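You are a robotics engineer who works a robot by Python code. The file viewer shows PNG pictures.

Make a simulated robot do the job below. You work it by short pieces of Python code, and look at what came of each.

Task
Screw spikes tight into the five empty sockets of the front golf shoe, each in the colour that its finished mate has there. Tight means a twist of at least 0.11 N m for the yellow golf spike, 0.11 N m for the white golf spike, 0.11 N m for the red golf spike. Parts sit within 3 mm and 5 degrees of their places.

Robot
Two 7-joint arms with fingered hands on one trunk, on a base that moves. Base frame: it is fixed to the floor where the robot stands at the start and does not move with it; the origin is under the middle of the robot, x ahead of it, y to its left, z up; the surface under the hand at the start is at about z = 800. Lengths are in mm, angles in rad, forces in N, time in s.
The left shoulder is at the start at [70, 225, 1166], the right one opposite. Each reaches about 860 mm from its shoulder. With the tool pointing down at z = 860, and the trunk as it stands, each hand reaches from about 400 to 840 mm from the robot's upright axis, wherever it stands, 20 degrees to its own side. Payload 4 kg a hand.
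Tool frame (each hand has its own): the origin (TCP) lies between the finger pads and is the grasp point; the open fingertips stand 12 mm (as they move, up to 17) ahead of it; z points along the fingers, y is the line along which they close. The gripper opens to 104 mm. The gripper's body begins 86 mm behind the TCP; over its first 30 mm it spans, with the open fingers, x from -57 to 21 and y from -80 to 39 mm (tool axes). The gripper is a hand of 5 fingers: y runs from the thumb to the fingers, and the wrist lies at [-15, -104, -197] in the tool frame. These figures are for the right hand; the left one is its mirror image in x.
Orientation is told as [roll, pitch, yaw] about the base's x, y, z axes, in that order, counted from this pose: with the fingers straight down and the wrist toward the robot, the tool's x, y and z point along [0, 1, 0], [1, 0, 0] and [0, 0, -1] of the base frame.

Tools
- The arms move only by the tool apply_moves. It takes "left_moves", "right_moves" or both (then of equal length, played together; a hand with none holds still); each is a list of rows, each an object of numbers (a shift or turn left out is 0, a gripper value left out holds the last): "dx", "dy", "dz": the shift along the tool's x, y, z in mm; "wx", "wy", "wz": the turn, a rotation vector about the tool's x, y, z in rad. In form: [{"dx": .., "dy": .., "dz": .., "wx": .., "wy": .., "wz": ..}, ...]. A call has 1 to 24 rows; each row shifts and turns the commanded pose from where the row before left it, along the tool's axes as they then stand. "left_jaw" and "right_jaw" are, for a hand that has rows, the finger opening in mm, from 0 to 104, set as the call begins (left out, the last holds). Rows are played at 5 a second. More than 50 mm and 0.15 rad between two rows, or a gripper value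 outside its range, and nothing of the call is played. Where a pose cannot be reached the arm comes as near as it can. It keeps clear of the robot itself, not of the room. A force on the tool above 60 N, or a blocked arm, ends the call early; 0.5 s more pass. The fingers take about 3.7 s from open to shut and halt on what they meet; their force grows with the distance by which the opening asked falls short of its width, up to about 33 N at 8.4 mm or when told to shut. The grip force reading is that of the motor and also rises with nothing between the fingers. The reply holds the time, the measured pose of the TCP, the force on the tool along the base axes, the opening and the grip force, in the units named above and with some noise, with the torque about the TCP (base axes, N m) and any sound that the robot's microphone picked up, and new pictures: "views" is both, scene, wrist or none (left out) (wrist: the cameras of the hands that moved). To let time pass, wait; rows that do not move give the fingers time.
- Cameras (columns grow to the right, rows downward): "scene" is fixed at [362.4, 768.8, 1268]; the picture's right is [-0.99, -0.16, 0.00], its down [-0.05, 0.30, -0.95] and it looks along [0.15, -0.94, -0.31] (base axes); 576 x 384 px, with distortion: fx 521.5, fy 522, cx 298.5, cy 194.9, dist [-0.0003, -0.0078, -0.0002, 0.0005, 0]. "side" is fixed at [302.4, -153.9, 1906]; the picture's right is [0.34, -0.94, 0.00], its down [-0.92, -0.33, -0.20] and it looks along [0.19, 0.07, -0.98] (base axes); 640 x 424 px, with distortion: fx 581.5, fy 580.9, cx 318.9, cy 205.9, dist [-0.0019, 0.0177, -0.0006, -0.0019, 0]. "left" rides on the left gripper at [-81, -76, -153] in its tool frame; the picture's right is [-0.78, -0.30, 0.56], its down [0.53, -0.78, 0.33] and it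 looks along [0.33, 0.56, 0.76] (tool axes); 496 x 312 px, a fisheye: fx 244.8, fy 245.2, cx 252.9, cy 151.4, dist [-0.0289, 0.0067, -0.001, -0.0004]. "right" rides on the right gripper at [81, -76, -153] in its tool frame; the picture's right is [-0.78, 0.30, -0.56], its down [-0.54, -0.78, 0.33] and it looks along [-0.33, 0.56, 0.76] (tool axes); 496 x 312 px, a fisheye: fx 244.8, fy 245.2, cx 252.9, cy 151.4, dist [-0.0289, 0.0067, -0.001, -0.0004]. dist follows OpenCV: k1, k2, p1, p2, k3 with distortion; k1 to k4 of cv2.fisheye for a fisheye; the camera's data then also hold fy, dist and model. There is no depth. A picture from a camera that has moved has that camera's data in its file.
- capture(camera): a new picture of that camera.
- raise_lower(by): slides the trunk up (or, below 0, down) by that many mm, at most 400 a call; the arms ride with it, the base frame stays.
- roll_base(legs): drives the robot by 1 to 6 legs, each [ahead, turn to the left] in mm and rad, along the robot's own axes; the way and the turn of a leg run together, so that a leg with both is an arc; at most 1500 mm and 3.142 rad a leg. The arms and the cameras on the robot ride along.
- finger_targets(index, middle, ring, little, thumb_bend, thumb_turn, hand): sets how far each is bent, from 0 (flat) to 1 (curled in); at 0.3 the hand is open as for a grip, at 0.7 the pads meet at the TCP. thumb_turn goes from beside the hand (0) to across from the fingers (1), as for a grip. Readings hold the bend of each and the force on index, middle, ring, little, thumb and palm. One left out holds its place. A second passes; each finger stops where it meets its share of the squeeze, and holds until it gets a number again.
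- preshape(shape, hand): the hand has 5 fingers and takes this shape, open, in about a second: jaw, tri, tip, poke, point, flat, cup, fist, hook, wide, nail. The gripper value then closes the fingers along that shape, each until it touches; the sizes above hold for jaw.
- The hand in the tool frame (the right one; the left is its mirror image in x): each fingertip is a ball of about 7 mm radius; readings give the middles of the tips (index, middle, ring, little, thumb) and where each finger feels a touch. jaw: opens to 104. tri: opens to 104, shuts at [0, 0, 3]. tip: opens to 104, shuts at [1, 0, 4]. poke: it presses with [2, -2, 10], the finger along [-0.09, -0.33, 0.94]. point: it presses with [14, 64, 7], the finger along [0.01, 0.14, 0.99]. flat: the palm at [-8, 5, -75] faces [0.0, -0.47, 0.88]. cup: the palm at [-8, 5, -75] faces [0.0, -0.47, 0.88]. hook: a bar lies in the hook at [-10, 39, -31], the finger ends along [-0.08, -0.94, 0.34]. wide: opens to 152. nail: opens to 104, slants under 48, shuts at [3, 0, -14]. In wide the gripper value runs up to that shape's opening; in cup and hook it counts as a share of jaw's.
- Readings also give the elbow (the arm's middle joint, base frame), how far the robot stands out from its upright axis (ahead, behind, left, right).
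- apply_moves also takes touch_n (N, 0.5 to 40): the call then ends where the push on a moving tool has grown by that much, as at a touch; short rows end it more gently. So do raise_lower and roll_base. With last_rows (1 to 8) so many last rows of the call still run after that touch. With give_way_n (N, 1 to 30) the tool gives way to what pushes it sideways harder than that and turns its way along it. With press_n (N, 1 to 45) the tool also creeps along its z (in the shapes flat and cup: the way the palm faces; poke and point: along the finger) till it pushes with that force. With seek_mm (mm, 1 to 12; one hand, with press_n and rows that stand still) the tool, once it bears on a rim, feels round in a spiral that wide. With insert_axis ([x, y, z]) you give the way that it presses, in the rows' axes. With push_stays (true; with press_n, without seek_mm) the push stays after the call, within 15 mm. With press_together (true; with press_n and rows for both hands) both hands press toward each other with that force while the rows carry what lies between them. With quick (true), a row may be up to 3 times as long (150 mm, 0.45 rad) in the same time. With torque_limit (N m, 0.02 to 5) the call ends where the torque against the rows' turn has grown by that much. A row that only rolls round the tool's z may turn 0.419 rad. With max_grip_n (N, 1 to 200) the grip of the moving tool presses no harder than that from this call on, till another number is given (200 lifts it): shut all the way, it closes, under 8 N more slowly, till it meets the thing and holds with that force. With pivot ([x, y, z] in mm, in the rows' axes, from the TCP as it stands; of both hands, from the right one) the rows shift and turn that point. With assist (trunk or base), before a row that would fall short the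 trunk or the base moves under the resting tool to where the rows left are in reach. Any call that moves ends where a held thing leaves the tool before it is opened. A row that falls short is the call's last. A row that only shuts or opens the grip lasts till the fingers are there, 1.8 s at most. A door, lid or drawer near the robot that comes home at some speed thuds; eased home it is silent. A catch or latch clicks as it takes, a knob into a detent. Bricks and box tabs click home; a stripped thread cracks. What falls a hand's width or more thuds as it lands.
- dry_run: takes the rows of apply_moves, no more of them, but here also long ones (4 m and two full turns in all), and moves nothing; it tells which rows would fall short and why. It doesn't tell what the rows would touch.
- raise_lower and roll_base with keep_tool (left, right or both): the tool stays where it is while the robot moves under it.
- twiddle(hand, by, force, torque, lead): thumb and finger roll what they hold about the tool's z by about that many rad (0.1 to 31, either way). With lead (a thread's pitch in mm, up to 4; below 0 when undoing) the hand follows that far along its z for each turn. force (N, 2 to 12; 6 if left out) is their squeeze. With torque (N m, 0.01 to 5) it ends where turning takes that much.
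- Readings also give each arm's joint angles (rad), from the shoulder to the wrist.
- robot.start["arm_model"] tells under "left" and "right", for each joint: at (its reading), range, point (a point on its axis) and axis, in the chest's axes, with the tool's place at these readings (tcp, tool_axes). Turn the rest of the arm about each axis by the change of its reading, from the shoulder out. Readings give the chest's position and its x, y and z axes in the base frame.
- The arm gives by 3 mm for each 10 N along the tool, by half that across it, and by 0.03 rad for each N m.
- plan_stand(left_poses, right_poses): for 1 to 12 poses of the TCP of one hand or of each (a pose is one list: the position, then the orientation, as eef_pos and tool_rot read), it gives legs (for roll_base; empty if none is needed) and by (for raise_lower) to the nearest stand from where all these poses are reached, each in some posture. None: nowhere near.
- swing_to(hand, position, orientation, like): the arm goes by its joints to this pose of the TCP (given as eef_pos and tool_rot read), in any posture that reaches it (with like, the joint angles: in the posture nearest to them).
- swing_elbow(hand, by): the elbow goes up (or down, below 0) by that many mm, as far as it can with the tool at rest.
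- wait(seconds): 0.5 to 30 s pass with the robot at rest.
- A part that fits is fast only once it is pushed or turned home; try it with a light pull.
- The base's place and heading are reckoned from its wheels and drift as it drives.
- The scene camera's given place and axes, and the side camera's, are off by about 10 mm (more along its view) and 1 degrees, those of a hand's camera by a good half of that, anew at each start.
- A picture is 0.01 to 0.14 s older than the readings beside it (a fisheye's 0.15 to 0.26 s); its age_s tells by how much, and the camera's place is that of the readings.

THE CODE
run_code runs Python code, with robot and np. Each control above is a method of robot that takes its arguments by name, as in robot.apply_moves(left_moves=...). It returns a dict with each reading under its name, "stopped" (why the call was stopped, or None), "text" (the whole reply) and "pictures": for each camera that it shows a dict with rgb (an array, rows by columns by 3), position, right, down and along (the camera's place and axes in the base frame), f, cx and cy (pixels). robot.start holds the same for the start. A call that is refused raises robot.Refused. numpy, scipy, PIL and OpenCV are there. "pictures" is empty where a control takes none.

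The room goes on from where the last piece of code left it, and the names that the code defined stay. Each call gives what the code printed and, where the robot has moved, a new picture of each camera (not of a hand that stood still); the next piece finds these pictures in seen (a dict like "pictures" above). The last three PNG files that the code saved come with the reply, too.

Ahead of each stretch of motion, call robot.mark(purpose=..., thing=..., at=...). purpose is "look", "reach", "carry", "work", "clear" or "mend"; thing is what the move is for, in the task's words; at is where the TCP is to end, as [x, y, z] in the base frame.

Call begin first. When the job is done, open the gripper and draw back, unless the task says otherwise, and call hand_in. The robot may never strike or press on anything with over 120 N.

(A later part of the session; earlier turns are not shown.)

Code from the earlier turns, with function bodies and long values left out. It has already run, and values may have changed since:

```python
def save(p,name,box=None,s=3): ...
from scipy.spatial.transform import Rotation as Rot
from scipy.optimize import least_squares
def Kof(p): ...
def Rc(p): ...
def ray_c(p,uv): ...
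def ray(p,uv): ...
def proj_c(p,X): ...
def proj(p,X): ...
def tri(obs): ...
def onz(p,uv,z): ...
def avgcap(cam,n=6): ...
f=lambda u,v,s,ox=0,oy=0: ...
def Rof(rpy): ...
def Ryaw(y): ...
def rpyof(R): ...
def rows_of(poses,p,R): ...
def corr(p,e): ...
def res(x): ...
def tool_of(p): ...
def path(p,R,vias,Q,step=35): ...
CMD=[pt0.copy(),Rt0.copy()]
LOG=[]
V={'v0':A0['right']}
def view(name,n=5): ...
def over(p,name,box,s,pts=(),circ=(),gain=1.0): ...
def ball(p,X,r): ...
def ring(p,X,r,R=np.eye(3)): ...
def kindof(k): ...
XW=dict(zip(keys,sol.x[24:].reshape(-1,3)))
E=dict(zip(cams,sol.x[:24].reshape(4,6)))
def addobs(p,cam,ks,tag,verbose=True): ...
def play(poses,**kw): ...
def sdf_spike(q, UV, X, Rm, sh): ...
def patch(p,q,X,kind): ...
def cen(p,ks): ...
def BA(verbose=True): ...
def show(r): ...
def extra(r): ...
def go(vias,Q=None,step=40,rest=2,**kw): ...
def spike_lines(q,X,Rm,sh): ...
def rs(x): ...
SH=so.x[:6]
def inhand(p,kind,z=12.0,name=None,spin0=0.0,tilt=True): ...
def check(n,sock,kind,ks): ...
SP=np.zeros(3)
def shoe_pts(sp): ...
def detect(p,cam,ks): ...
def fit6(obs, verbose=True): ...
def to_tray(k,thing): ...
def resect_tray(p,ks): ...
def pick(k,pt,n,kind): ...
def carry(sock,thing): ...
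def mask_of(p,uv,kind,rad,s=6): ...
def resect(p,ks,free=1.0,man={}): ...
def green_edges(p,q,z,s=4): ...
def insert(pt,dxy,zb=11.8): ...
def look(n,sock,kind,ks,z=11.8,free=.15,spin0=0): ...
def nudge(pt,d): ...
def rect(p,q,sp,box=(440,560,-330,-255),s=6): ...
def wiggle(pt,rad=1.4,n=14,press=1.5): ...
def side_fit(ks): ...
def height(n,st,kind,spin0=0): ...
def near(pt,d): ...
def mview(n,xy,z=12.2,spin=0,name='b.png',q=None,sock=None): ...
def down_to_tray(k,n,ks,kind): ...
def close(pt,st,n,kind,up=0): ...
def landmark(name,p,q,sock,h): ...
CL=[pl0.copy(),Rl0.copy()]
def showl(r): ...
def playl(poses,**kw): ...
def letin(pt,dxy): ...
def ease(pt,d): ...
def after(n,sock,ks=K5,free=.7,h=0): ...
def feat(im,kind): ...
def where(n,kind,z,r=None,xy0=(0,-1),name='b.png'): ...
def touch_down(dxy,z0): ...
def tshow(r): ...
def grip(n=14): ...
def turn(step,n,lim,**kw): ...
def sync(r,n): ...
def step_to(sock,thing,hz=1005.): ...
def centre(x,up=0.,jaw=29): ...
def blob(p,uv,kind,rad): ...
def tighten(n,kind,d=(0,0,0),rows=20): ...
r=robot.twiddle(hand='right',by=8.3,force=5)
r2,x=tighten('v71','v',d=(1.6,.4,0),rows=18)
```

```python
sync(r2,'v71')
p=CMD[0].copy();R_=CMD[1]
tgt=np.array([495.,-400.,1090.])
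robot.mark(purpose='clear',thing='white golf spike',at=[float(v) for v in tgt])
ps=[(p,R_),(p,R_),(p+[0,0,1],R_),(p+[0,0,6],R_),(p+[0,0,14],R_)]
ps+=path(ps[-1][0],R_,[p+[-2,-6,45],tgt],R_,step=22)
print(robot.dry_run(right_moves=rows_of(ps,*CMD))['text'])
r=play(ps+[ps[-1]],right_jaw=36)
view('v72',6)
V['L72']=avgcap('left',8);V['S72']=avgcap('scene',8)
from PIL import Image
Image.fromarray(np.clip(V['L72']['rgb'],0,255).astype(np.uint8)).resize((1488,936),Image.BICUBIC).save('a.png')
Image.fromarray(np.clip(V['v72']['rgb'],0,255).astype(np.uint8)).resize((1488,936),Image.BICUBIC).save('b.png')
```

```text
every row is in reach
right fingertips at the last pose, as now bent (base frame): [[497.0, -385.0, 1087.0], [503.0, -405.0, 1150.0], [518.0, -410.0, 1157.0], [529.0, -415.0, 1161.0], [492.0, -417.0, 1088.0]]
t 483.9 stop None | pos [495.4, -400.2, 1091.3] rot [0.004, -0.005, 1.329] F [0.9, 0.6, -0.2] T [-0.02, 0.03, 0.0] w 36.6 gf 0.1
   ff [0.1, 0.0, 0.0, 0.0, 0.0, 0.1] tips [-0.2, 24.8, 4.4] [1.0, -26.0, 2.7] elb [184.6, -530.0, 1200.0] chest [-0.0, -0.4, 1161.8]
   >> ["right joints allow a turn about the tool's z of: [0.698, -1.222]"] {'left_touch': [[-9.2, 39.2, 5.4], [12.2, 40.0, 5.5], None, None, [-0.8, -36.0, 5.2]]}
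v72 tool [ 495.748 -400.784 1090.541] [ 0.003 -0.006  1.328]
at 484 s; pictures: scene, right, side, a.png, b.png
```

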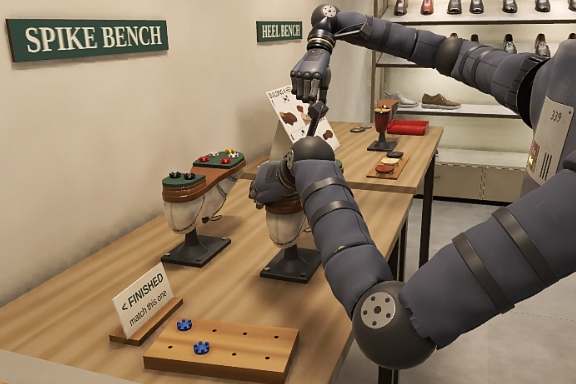

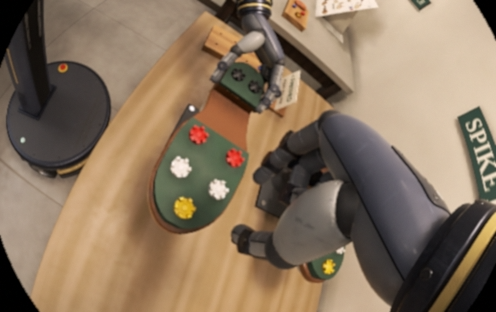

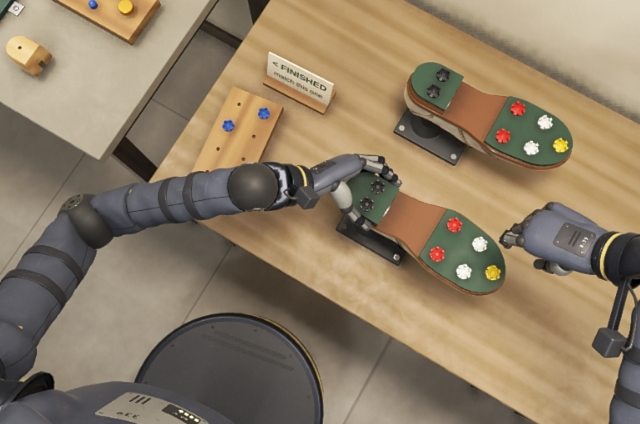

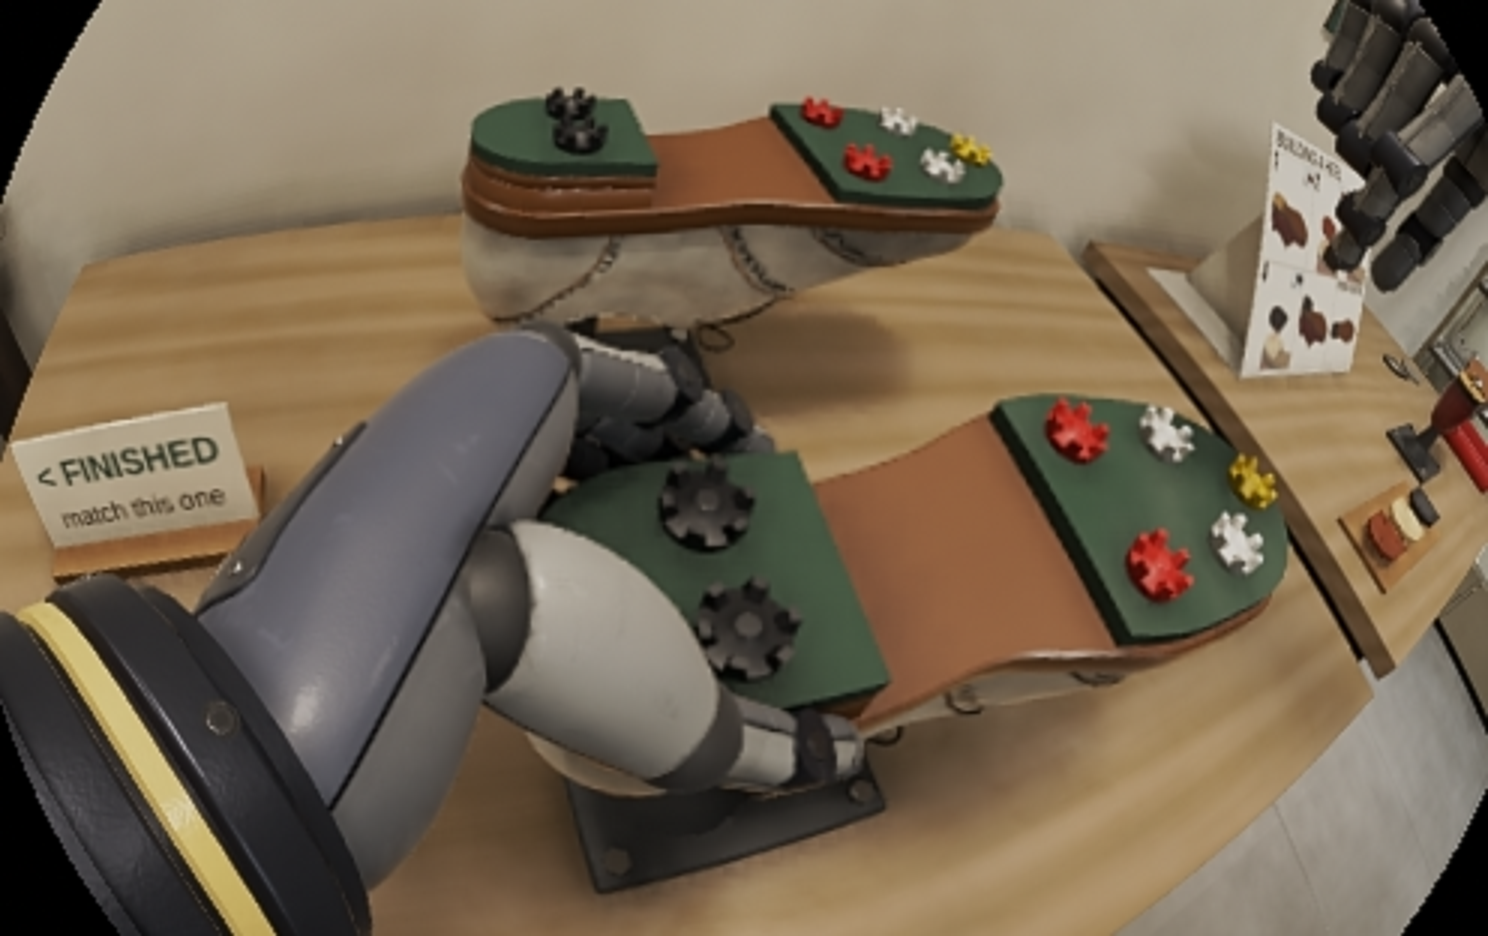

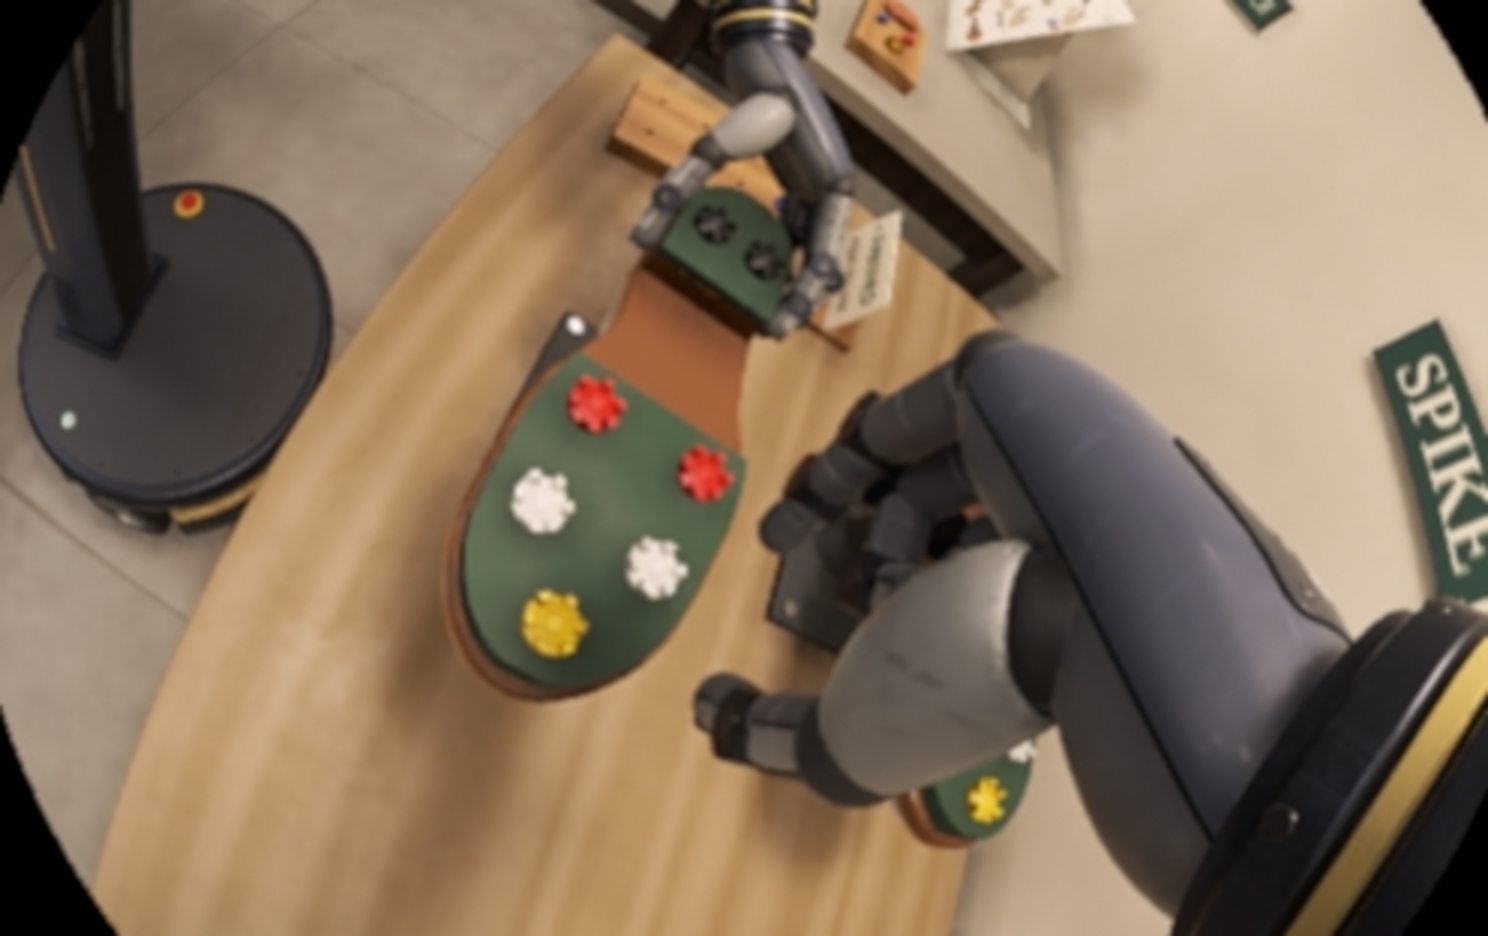

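```python
print(list(E.keys()), list(XW.keys()), SP)
side_fit(['Kf','Kn','Rf','Rn'])
L=V['L72'];Rr=V['v72']
qL=corr(L,E['left']) if 'left' in E else L
qR=corr(Rr,E['right'])
kinds=dict(sRn='r',sRf='r',sWn='v',sWf='v',sY='y')
res={}
for k,kd in kinds.items():
    X0=XW[k].copy()
    out=[]
    for p_,q_ in((L,qL),(Rr,qR)):
        X=X0.copy()
        for it in range(3):
            UV,al=patch(p_,q_,X+[0,0,4],kd);best=None
            for s0 in(0,.35,.7):
                fr=lambda x:1/(1+np.exp(sdf_spike(q_,UV,np.r_[x[:2],X0[2]],Rot.from_euler('z',x[2]).as_matrix(),SH)/.5))-al
                s=least_squares(fr,[X[0],X[1],s0],x_scale=[1,1,.1])
                if best is None or s.cost<best.cost:best=s
            X[:2]=best.x[:2]
        out.append((X.copy(),best.x[2]%(np.pi/3),best.cost))
    # triangulate
    A=np.zeros((3,3));b=np.zeros(3)
    for (X,_,_),q_ in zip(out,(qL,qR)):
        o=np.array(q_['position']);d=(X-o)/np.linalg.norm(X-o);M=np.eye(3)-np.outer(d,d);A+=M;b+=M@o
    res[k]=np.linalg.solve(A,b)
    print(k,X0,'L',out[0][0]-X0,round(out[0][1],2),round(out[0][2],1),'R',out[1][0]-X0,round(out[1][1],2),round(out[1][2],1),'tri',res[k])
over(L,'a.png',(322,120,442,225),11,gain=1.2)
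```

```text
['scene', 'side', 'right', 'left'] ['W1', 'B1', 'B2', 'R1', 'R2', 'Y', 'W2', 'hole', 'mRf', 'mRn', 'mWf', 'mWn', 'Kf', 'Kn', 'sRn', 'sRf', 'sWf', 'sWn', 'sY', 'Rf', 'Rn'] [ 0.8    1.    -0.022]
side fit [ 1.187  0.38  -0.034] [ 0.1  2.4  1.7 -0.1  0.3  0.  -0.7 -0.6]
sRn [ 470.564 -297.859  982.267] L [ 3.246 -1.778  0.   ] 0.26 3.3 R [ 1.405 -3.042  0.   ] 0.26 14.1 tri [ 473.043 -300.426  981.458]
sRf [ 525.078 -310.199  982.28 ] L [ 4.178 -2.168  0.   ] 0.04 13.8 R [ 1.855 -3.522  0.   ] 0.05 10.9 tri [ 528.53  -313.029  981.367]
sWn [ 458.246 -346.72   982.29 ] L [ 2.72  -4.594  0.   ] 0.06 19.8 R [ 1.366 -2.851  0.   ] 0.07 1.7 tri [ 460.247 -349.866  982.925]
sWf [ 509.015 -357.986  982.256] L [ 20.816 -22.038   0.   ] 0.33 77.6 R [ 1.876 -3.178  0.   ] 0.12 9.0 tri [ 517.843 -362.003  988.084]
sY [ 472.158 -390.552  982.285] L [ 2.901 -4.605  0.   ] 0.05 34.6 R [ 1.481 -4.269  0.   ] 0.24 8.6 tri [ 474.38  -394.839  982.228]
at 484 s; pictures: a.png
```

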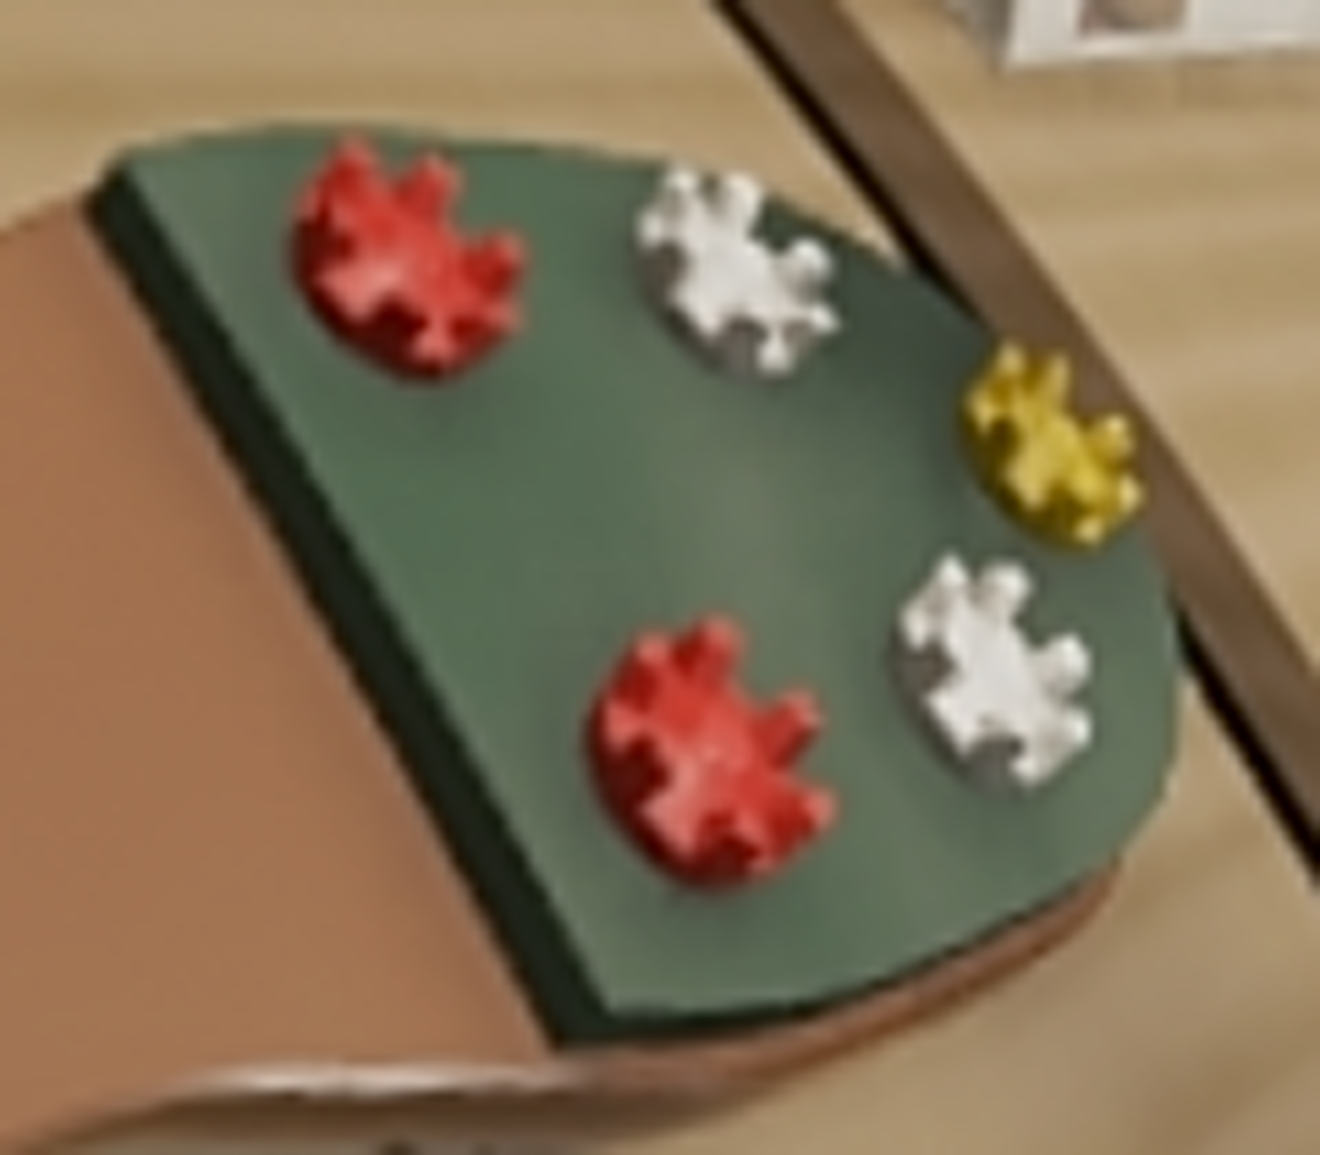

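```python
def fit1(p_,q_,X0,kd):
    X=X0.copy()
    for it in range(3):
        UV,al=patch(p_,q_,X+[0,0,4],kd);best=None
        for s0 in(0,.35,.7):
            fr=lambda x:1/(1+np.exp(sdf_spike(q_,UV,np.r_[x[:2],X0[2]],Rot.from_euler('z',x[2]).as_matrix(),SH)/.5))-al
            s=least_squares(fr,[X[0],X[1],s0],x_scale=[1,1,.1])
            if best is None or s.cost<best.cost:best=s
        X[:2]=best.x[:2]
    return X,best.x[2]%(np.pi/3),best.cost
for k in('sWn','sWf'):
    X0=XW[k]+[2,-3,0]
    out=[fit1(L,qL,X0,'b'),fit1(Rr,qR,X0,'v')]
    A=np.zeros((3,3));b=np.zeros(3)
    for (X,_,_),q_ in zip(out,(qL,qR)):
        o=np.array(q_['position']);d=(X-o)/np.linalg.norm(X-o);M=np.eye(3)-np.outer(d,d);A+=M;b+=M@o
    print(k,out,np.linalg.solve(A,b))
for n in ['v53','v56','v57','v58','v61','v62','v63','v64','v65','v66','v67','v68','v69','v70','v71','v72']:
    if n not in V: continue
    q_=corr(V[n],E['right']);s=n+' '
    for k,kd in kinds.items():
        try:
            X,sp,c=fit1(V[n],q_,XW[k]+[2,-2,0],kd)
            s+=f'{k} {sp:.2f} ({c:.0f})  '
        except Exception as e: s+=f'{k} --  '
    print(s)
```

```text
sWn [(array([ 460.866, -351.85 ,  982.29 ]), np.float64(0.07581987480057037), np.float64(20.25483574694899)), (array([ 459.612, -349.571,  982.29 ]), np.float64(0.07279319899268533), np.float64(1.7403749411380929))] [ 460.173 -349.965  983.178]
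sWf [(array([ 513.939, -364.554,  982.256]), np.float64(0.040706610220898276), np.float64(25.296996962616127)), (array([ 510.891, -361.164,  982.256]), np.float64(0.11561589937688607), np.float64(9.045185934203248))] [ 512.031 -361.421  983.357]
v53 sRn 0.65 (204)  sRf 0.98 (90)  sWn 0.06 (15)  sWf 1.03 (93)  sY 0.11 (17)  
v56 sRn 0.76 (202)  sRf 0.79 (146)  sWn 0.18 (27)  sWf 0.16 (98)  sY 0.13 (16)  
v57 sRn 0.48 (42)  sRf 1.00 (103)  sWn 0.12 (50)  sWf 0.74 (137)  sY 0.19 (19)  
v58 sRn 0.54 (35)  sRf 0.61 (92)  sWn 0.08 (7)  sWf 0.51 (76)  sY --  
v61 sRn 0.32 (30)  sRf 0.76 (103)  sWn 0.06 (16)  sWf --  sY --  
v62 sRn 0.33 (25)  sRf 0.05 (144)  sWn 0.07 (11)  sWf 0.49 (49)  sY --  
v63 sRn 0.32 (30)  sRf 0.36 (111)  sWn 0.07 (17)  sWf --  sY --  
v64 sRn 0.28 (34)  sRf 0.23 (96)  sWn 0.05 (11)  sWf 0.51 (50)  sY --  
v65 sRn 0.27 (29)  sRf 0.17 (24)  sWn 0.07 (7)  sWf 0.49 (44)  sY 0.38 (35)  
v66 sRn 0.28 (33)  sRf 0.10 (32)  sWn 0.07 (9)  sWf 0.48 (52)  sY 0.33 (36)  
v67 sRn 0.27 (23)  sRf 0.00 (37)  sWn 0.08 (8)  sWf 0.48 (94)  sY --  
v68 sRn 0.27 (35)  sRf 0.65 (125)  sWn 0.05 (9)  sWf 0.46 (46)  sY 0.23 (25)  
v69 sRn 0.26 (44)  sRf 0.89 (85)  sWn 0.06 (10)  sWf 0.54 (72)  sY 0.23 (29)  
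v70 sRn 0.26 (44)  sRf 0.85 (96)  sWn 0.05 (11)  sWf 0.24 (65)  sY 0.02 (31)  
v71 sRn 0.28 (40)  sRf 0.74 (99)  sWn 0.06 (8)  sWf 0.18 (99)  sY 0.14 (24)  
v72 sRn 0.26 (14)  sRf 0.05 (11)  sWn 0.07 (2)  sWf 0.12 (9)  sY 0.24 (9)
at 484 s; pictures: none, as the robot has not moved
```

```python
p=CL[0].copy();R_=CL[1];ax=-R_[:,2]
tgt=p+ax*130+[0,0,40]
robot.mark(purpose='clear',thing='front golf shoe',at=[float(v) for v in tgt])
ps=[(p,R_)]*5+[(p+ax*2,R_),(p+ax*8,R_),(p+ax*18,R_)]
ps+=path(ps[-1][0],R_,[p+ax*70+[0,0,8],tgt],R_,step=22)
print(len(ps),robot.dry_run(left_moves=rows_of(ps,*CL))['text'])
r=playl(ps+[ps[-1]],left_jaw=104)
side_fit(['Kf','Kn','Rf','Rn'])
S=avgcap('scene',8);D=avgcap('side',8)
s0=robot.start['pictures']
Image.fromarray(np.vstack([np.hstack([over(s0['side'],None,(180,30,600,320),2),over(D,None,(180,30,600,320),2)]),np.hstack([over(s0['scene'],None,(80,94,500,384),2),over(S,None,(80,94,500,384),2)])])).save('a.png')
```

```text
17 every row is in reach
left fingertips at the last pose, as now bent (base frame): [[587.0, -105.0, 1095.0], [590.0, -92.0, 1078.0], [598.0, -80.0, 1069.0], [602.0, -59.0, 1067.0], [504.0, -80.0, 1088.0]]
t 488.9 stop None | L pos [545.9, -85.5, 1090.2] rot [-0.896, -0.007, -0.226] F [0.3, 0.2, 0.7] None T [-0.01, 0.01, -0.06] w 101.7 gf 0.0
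   ff [0.1, 0.0, 0.0, 0.0, 0.0, 0.0] bend [0.31, 0.3, 0.3, 0.33, 0.3, 0.97] tips [[-5.5, 57.9, 2.8], [10.9, 58.8, 3.9], [27.5, 59.9, 0.4], [42.2, 54.6, -17.0], [-0.7, -59.2, 1.8]] touch None elb [353.8, 316.9, 1024.5] chest [0.1, -0.1, 1161.8] R pos [495.6, -399.7, 1091.2]
side fit [ 1.116  0.359 -0.034] [ 0.4  0.7  0.2  0.5  0.3  0.1 -0.4 -0.4]
at 489 s; pictures: scene, left, side, a.png
```

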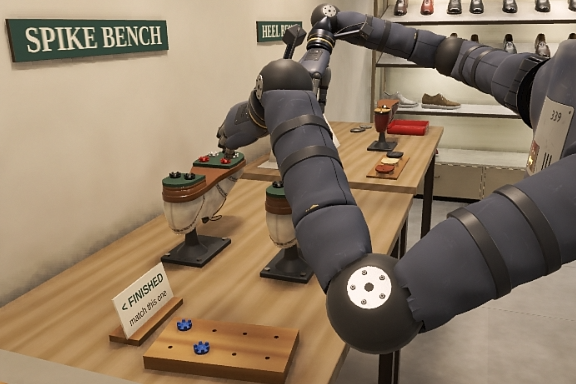

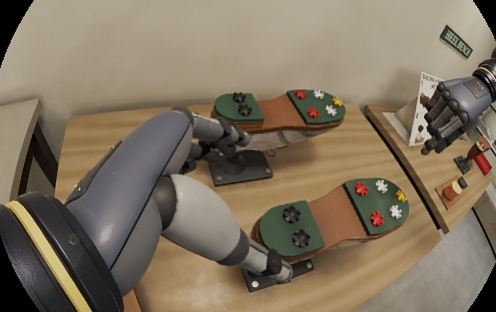

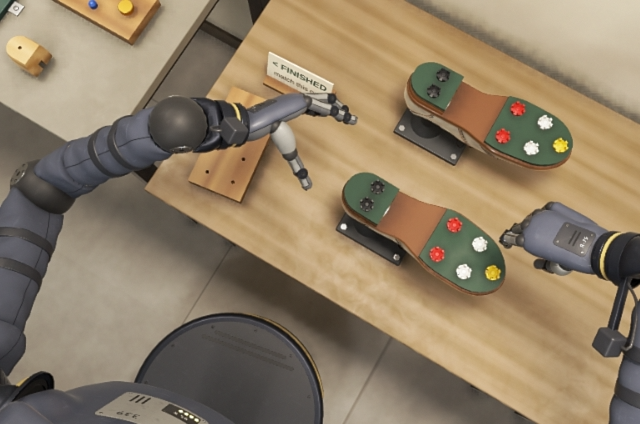

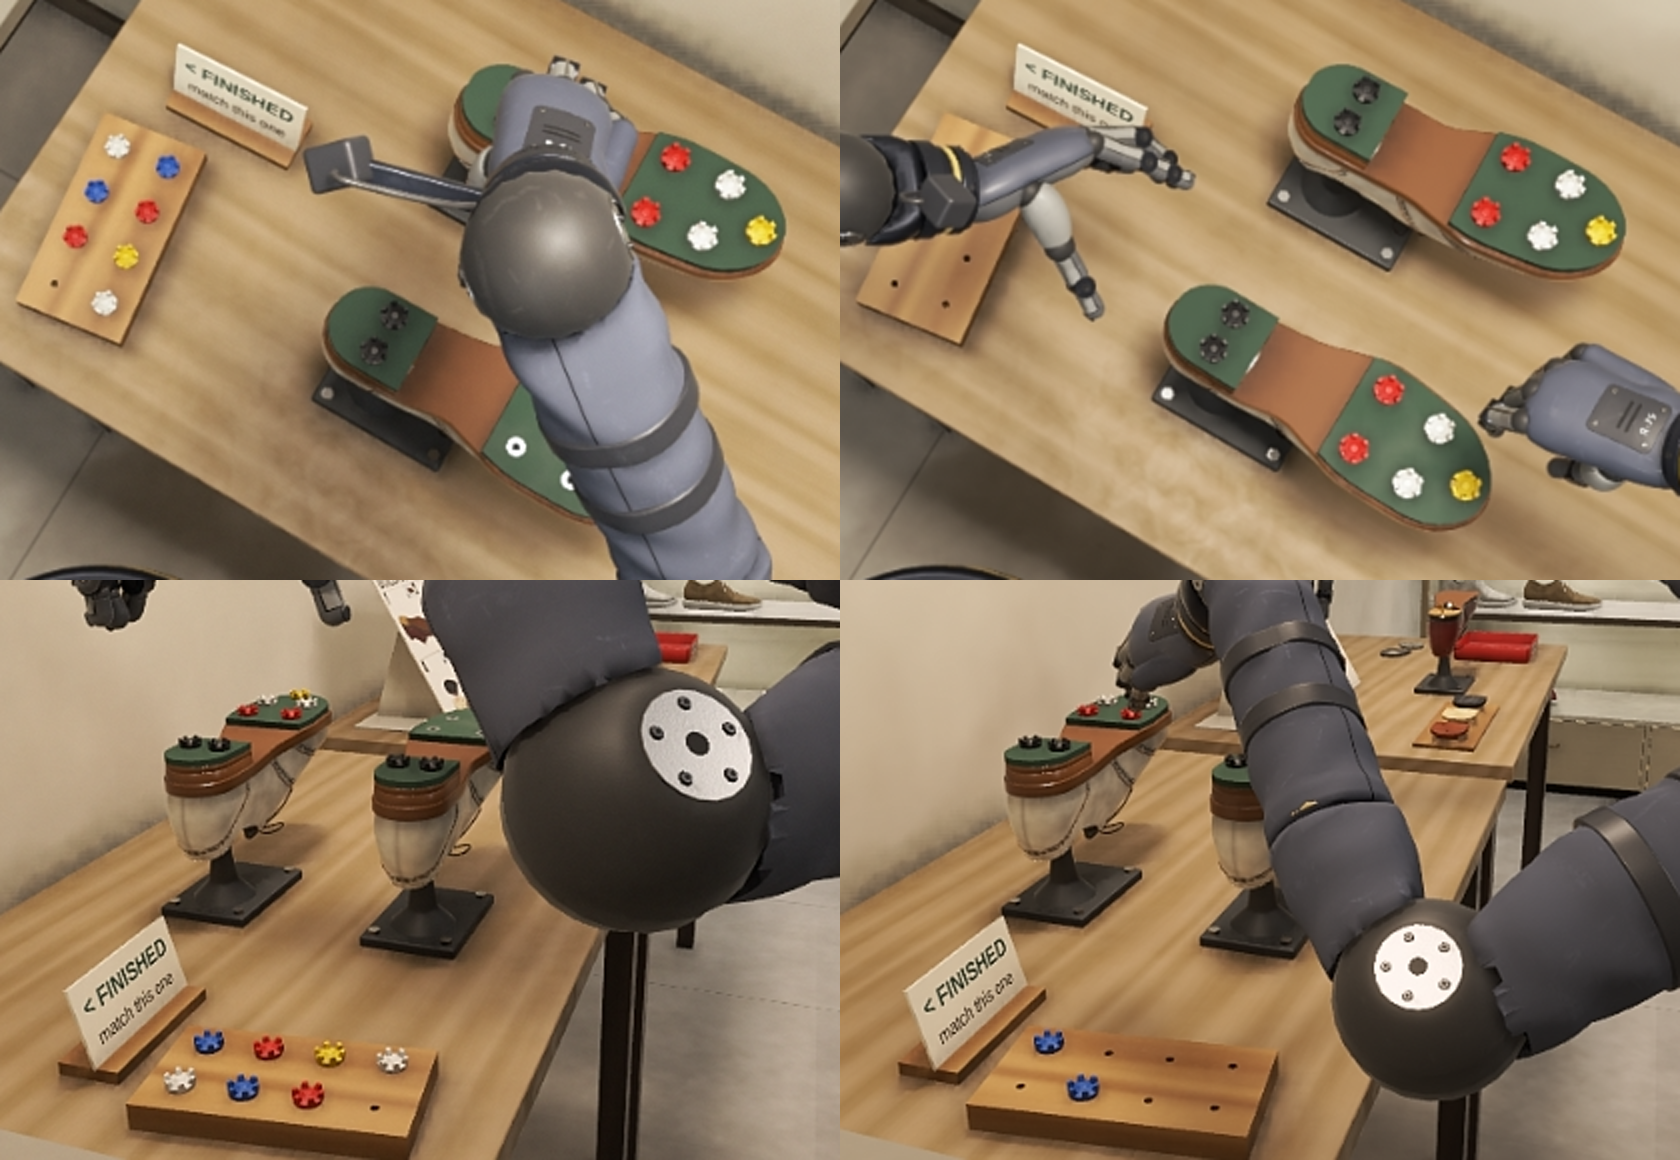

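Request:
hand_in()

```text
Handed in.
```

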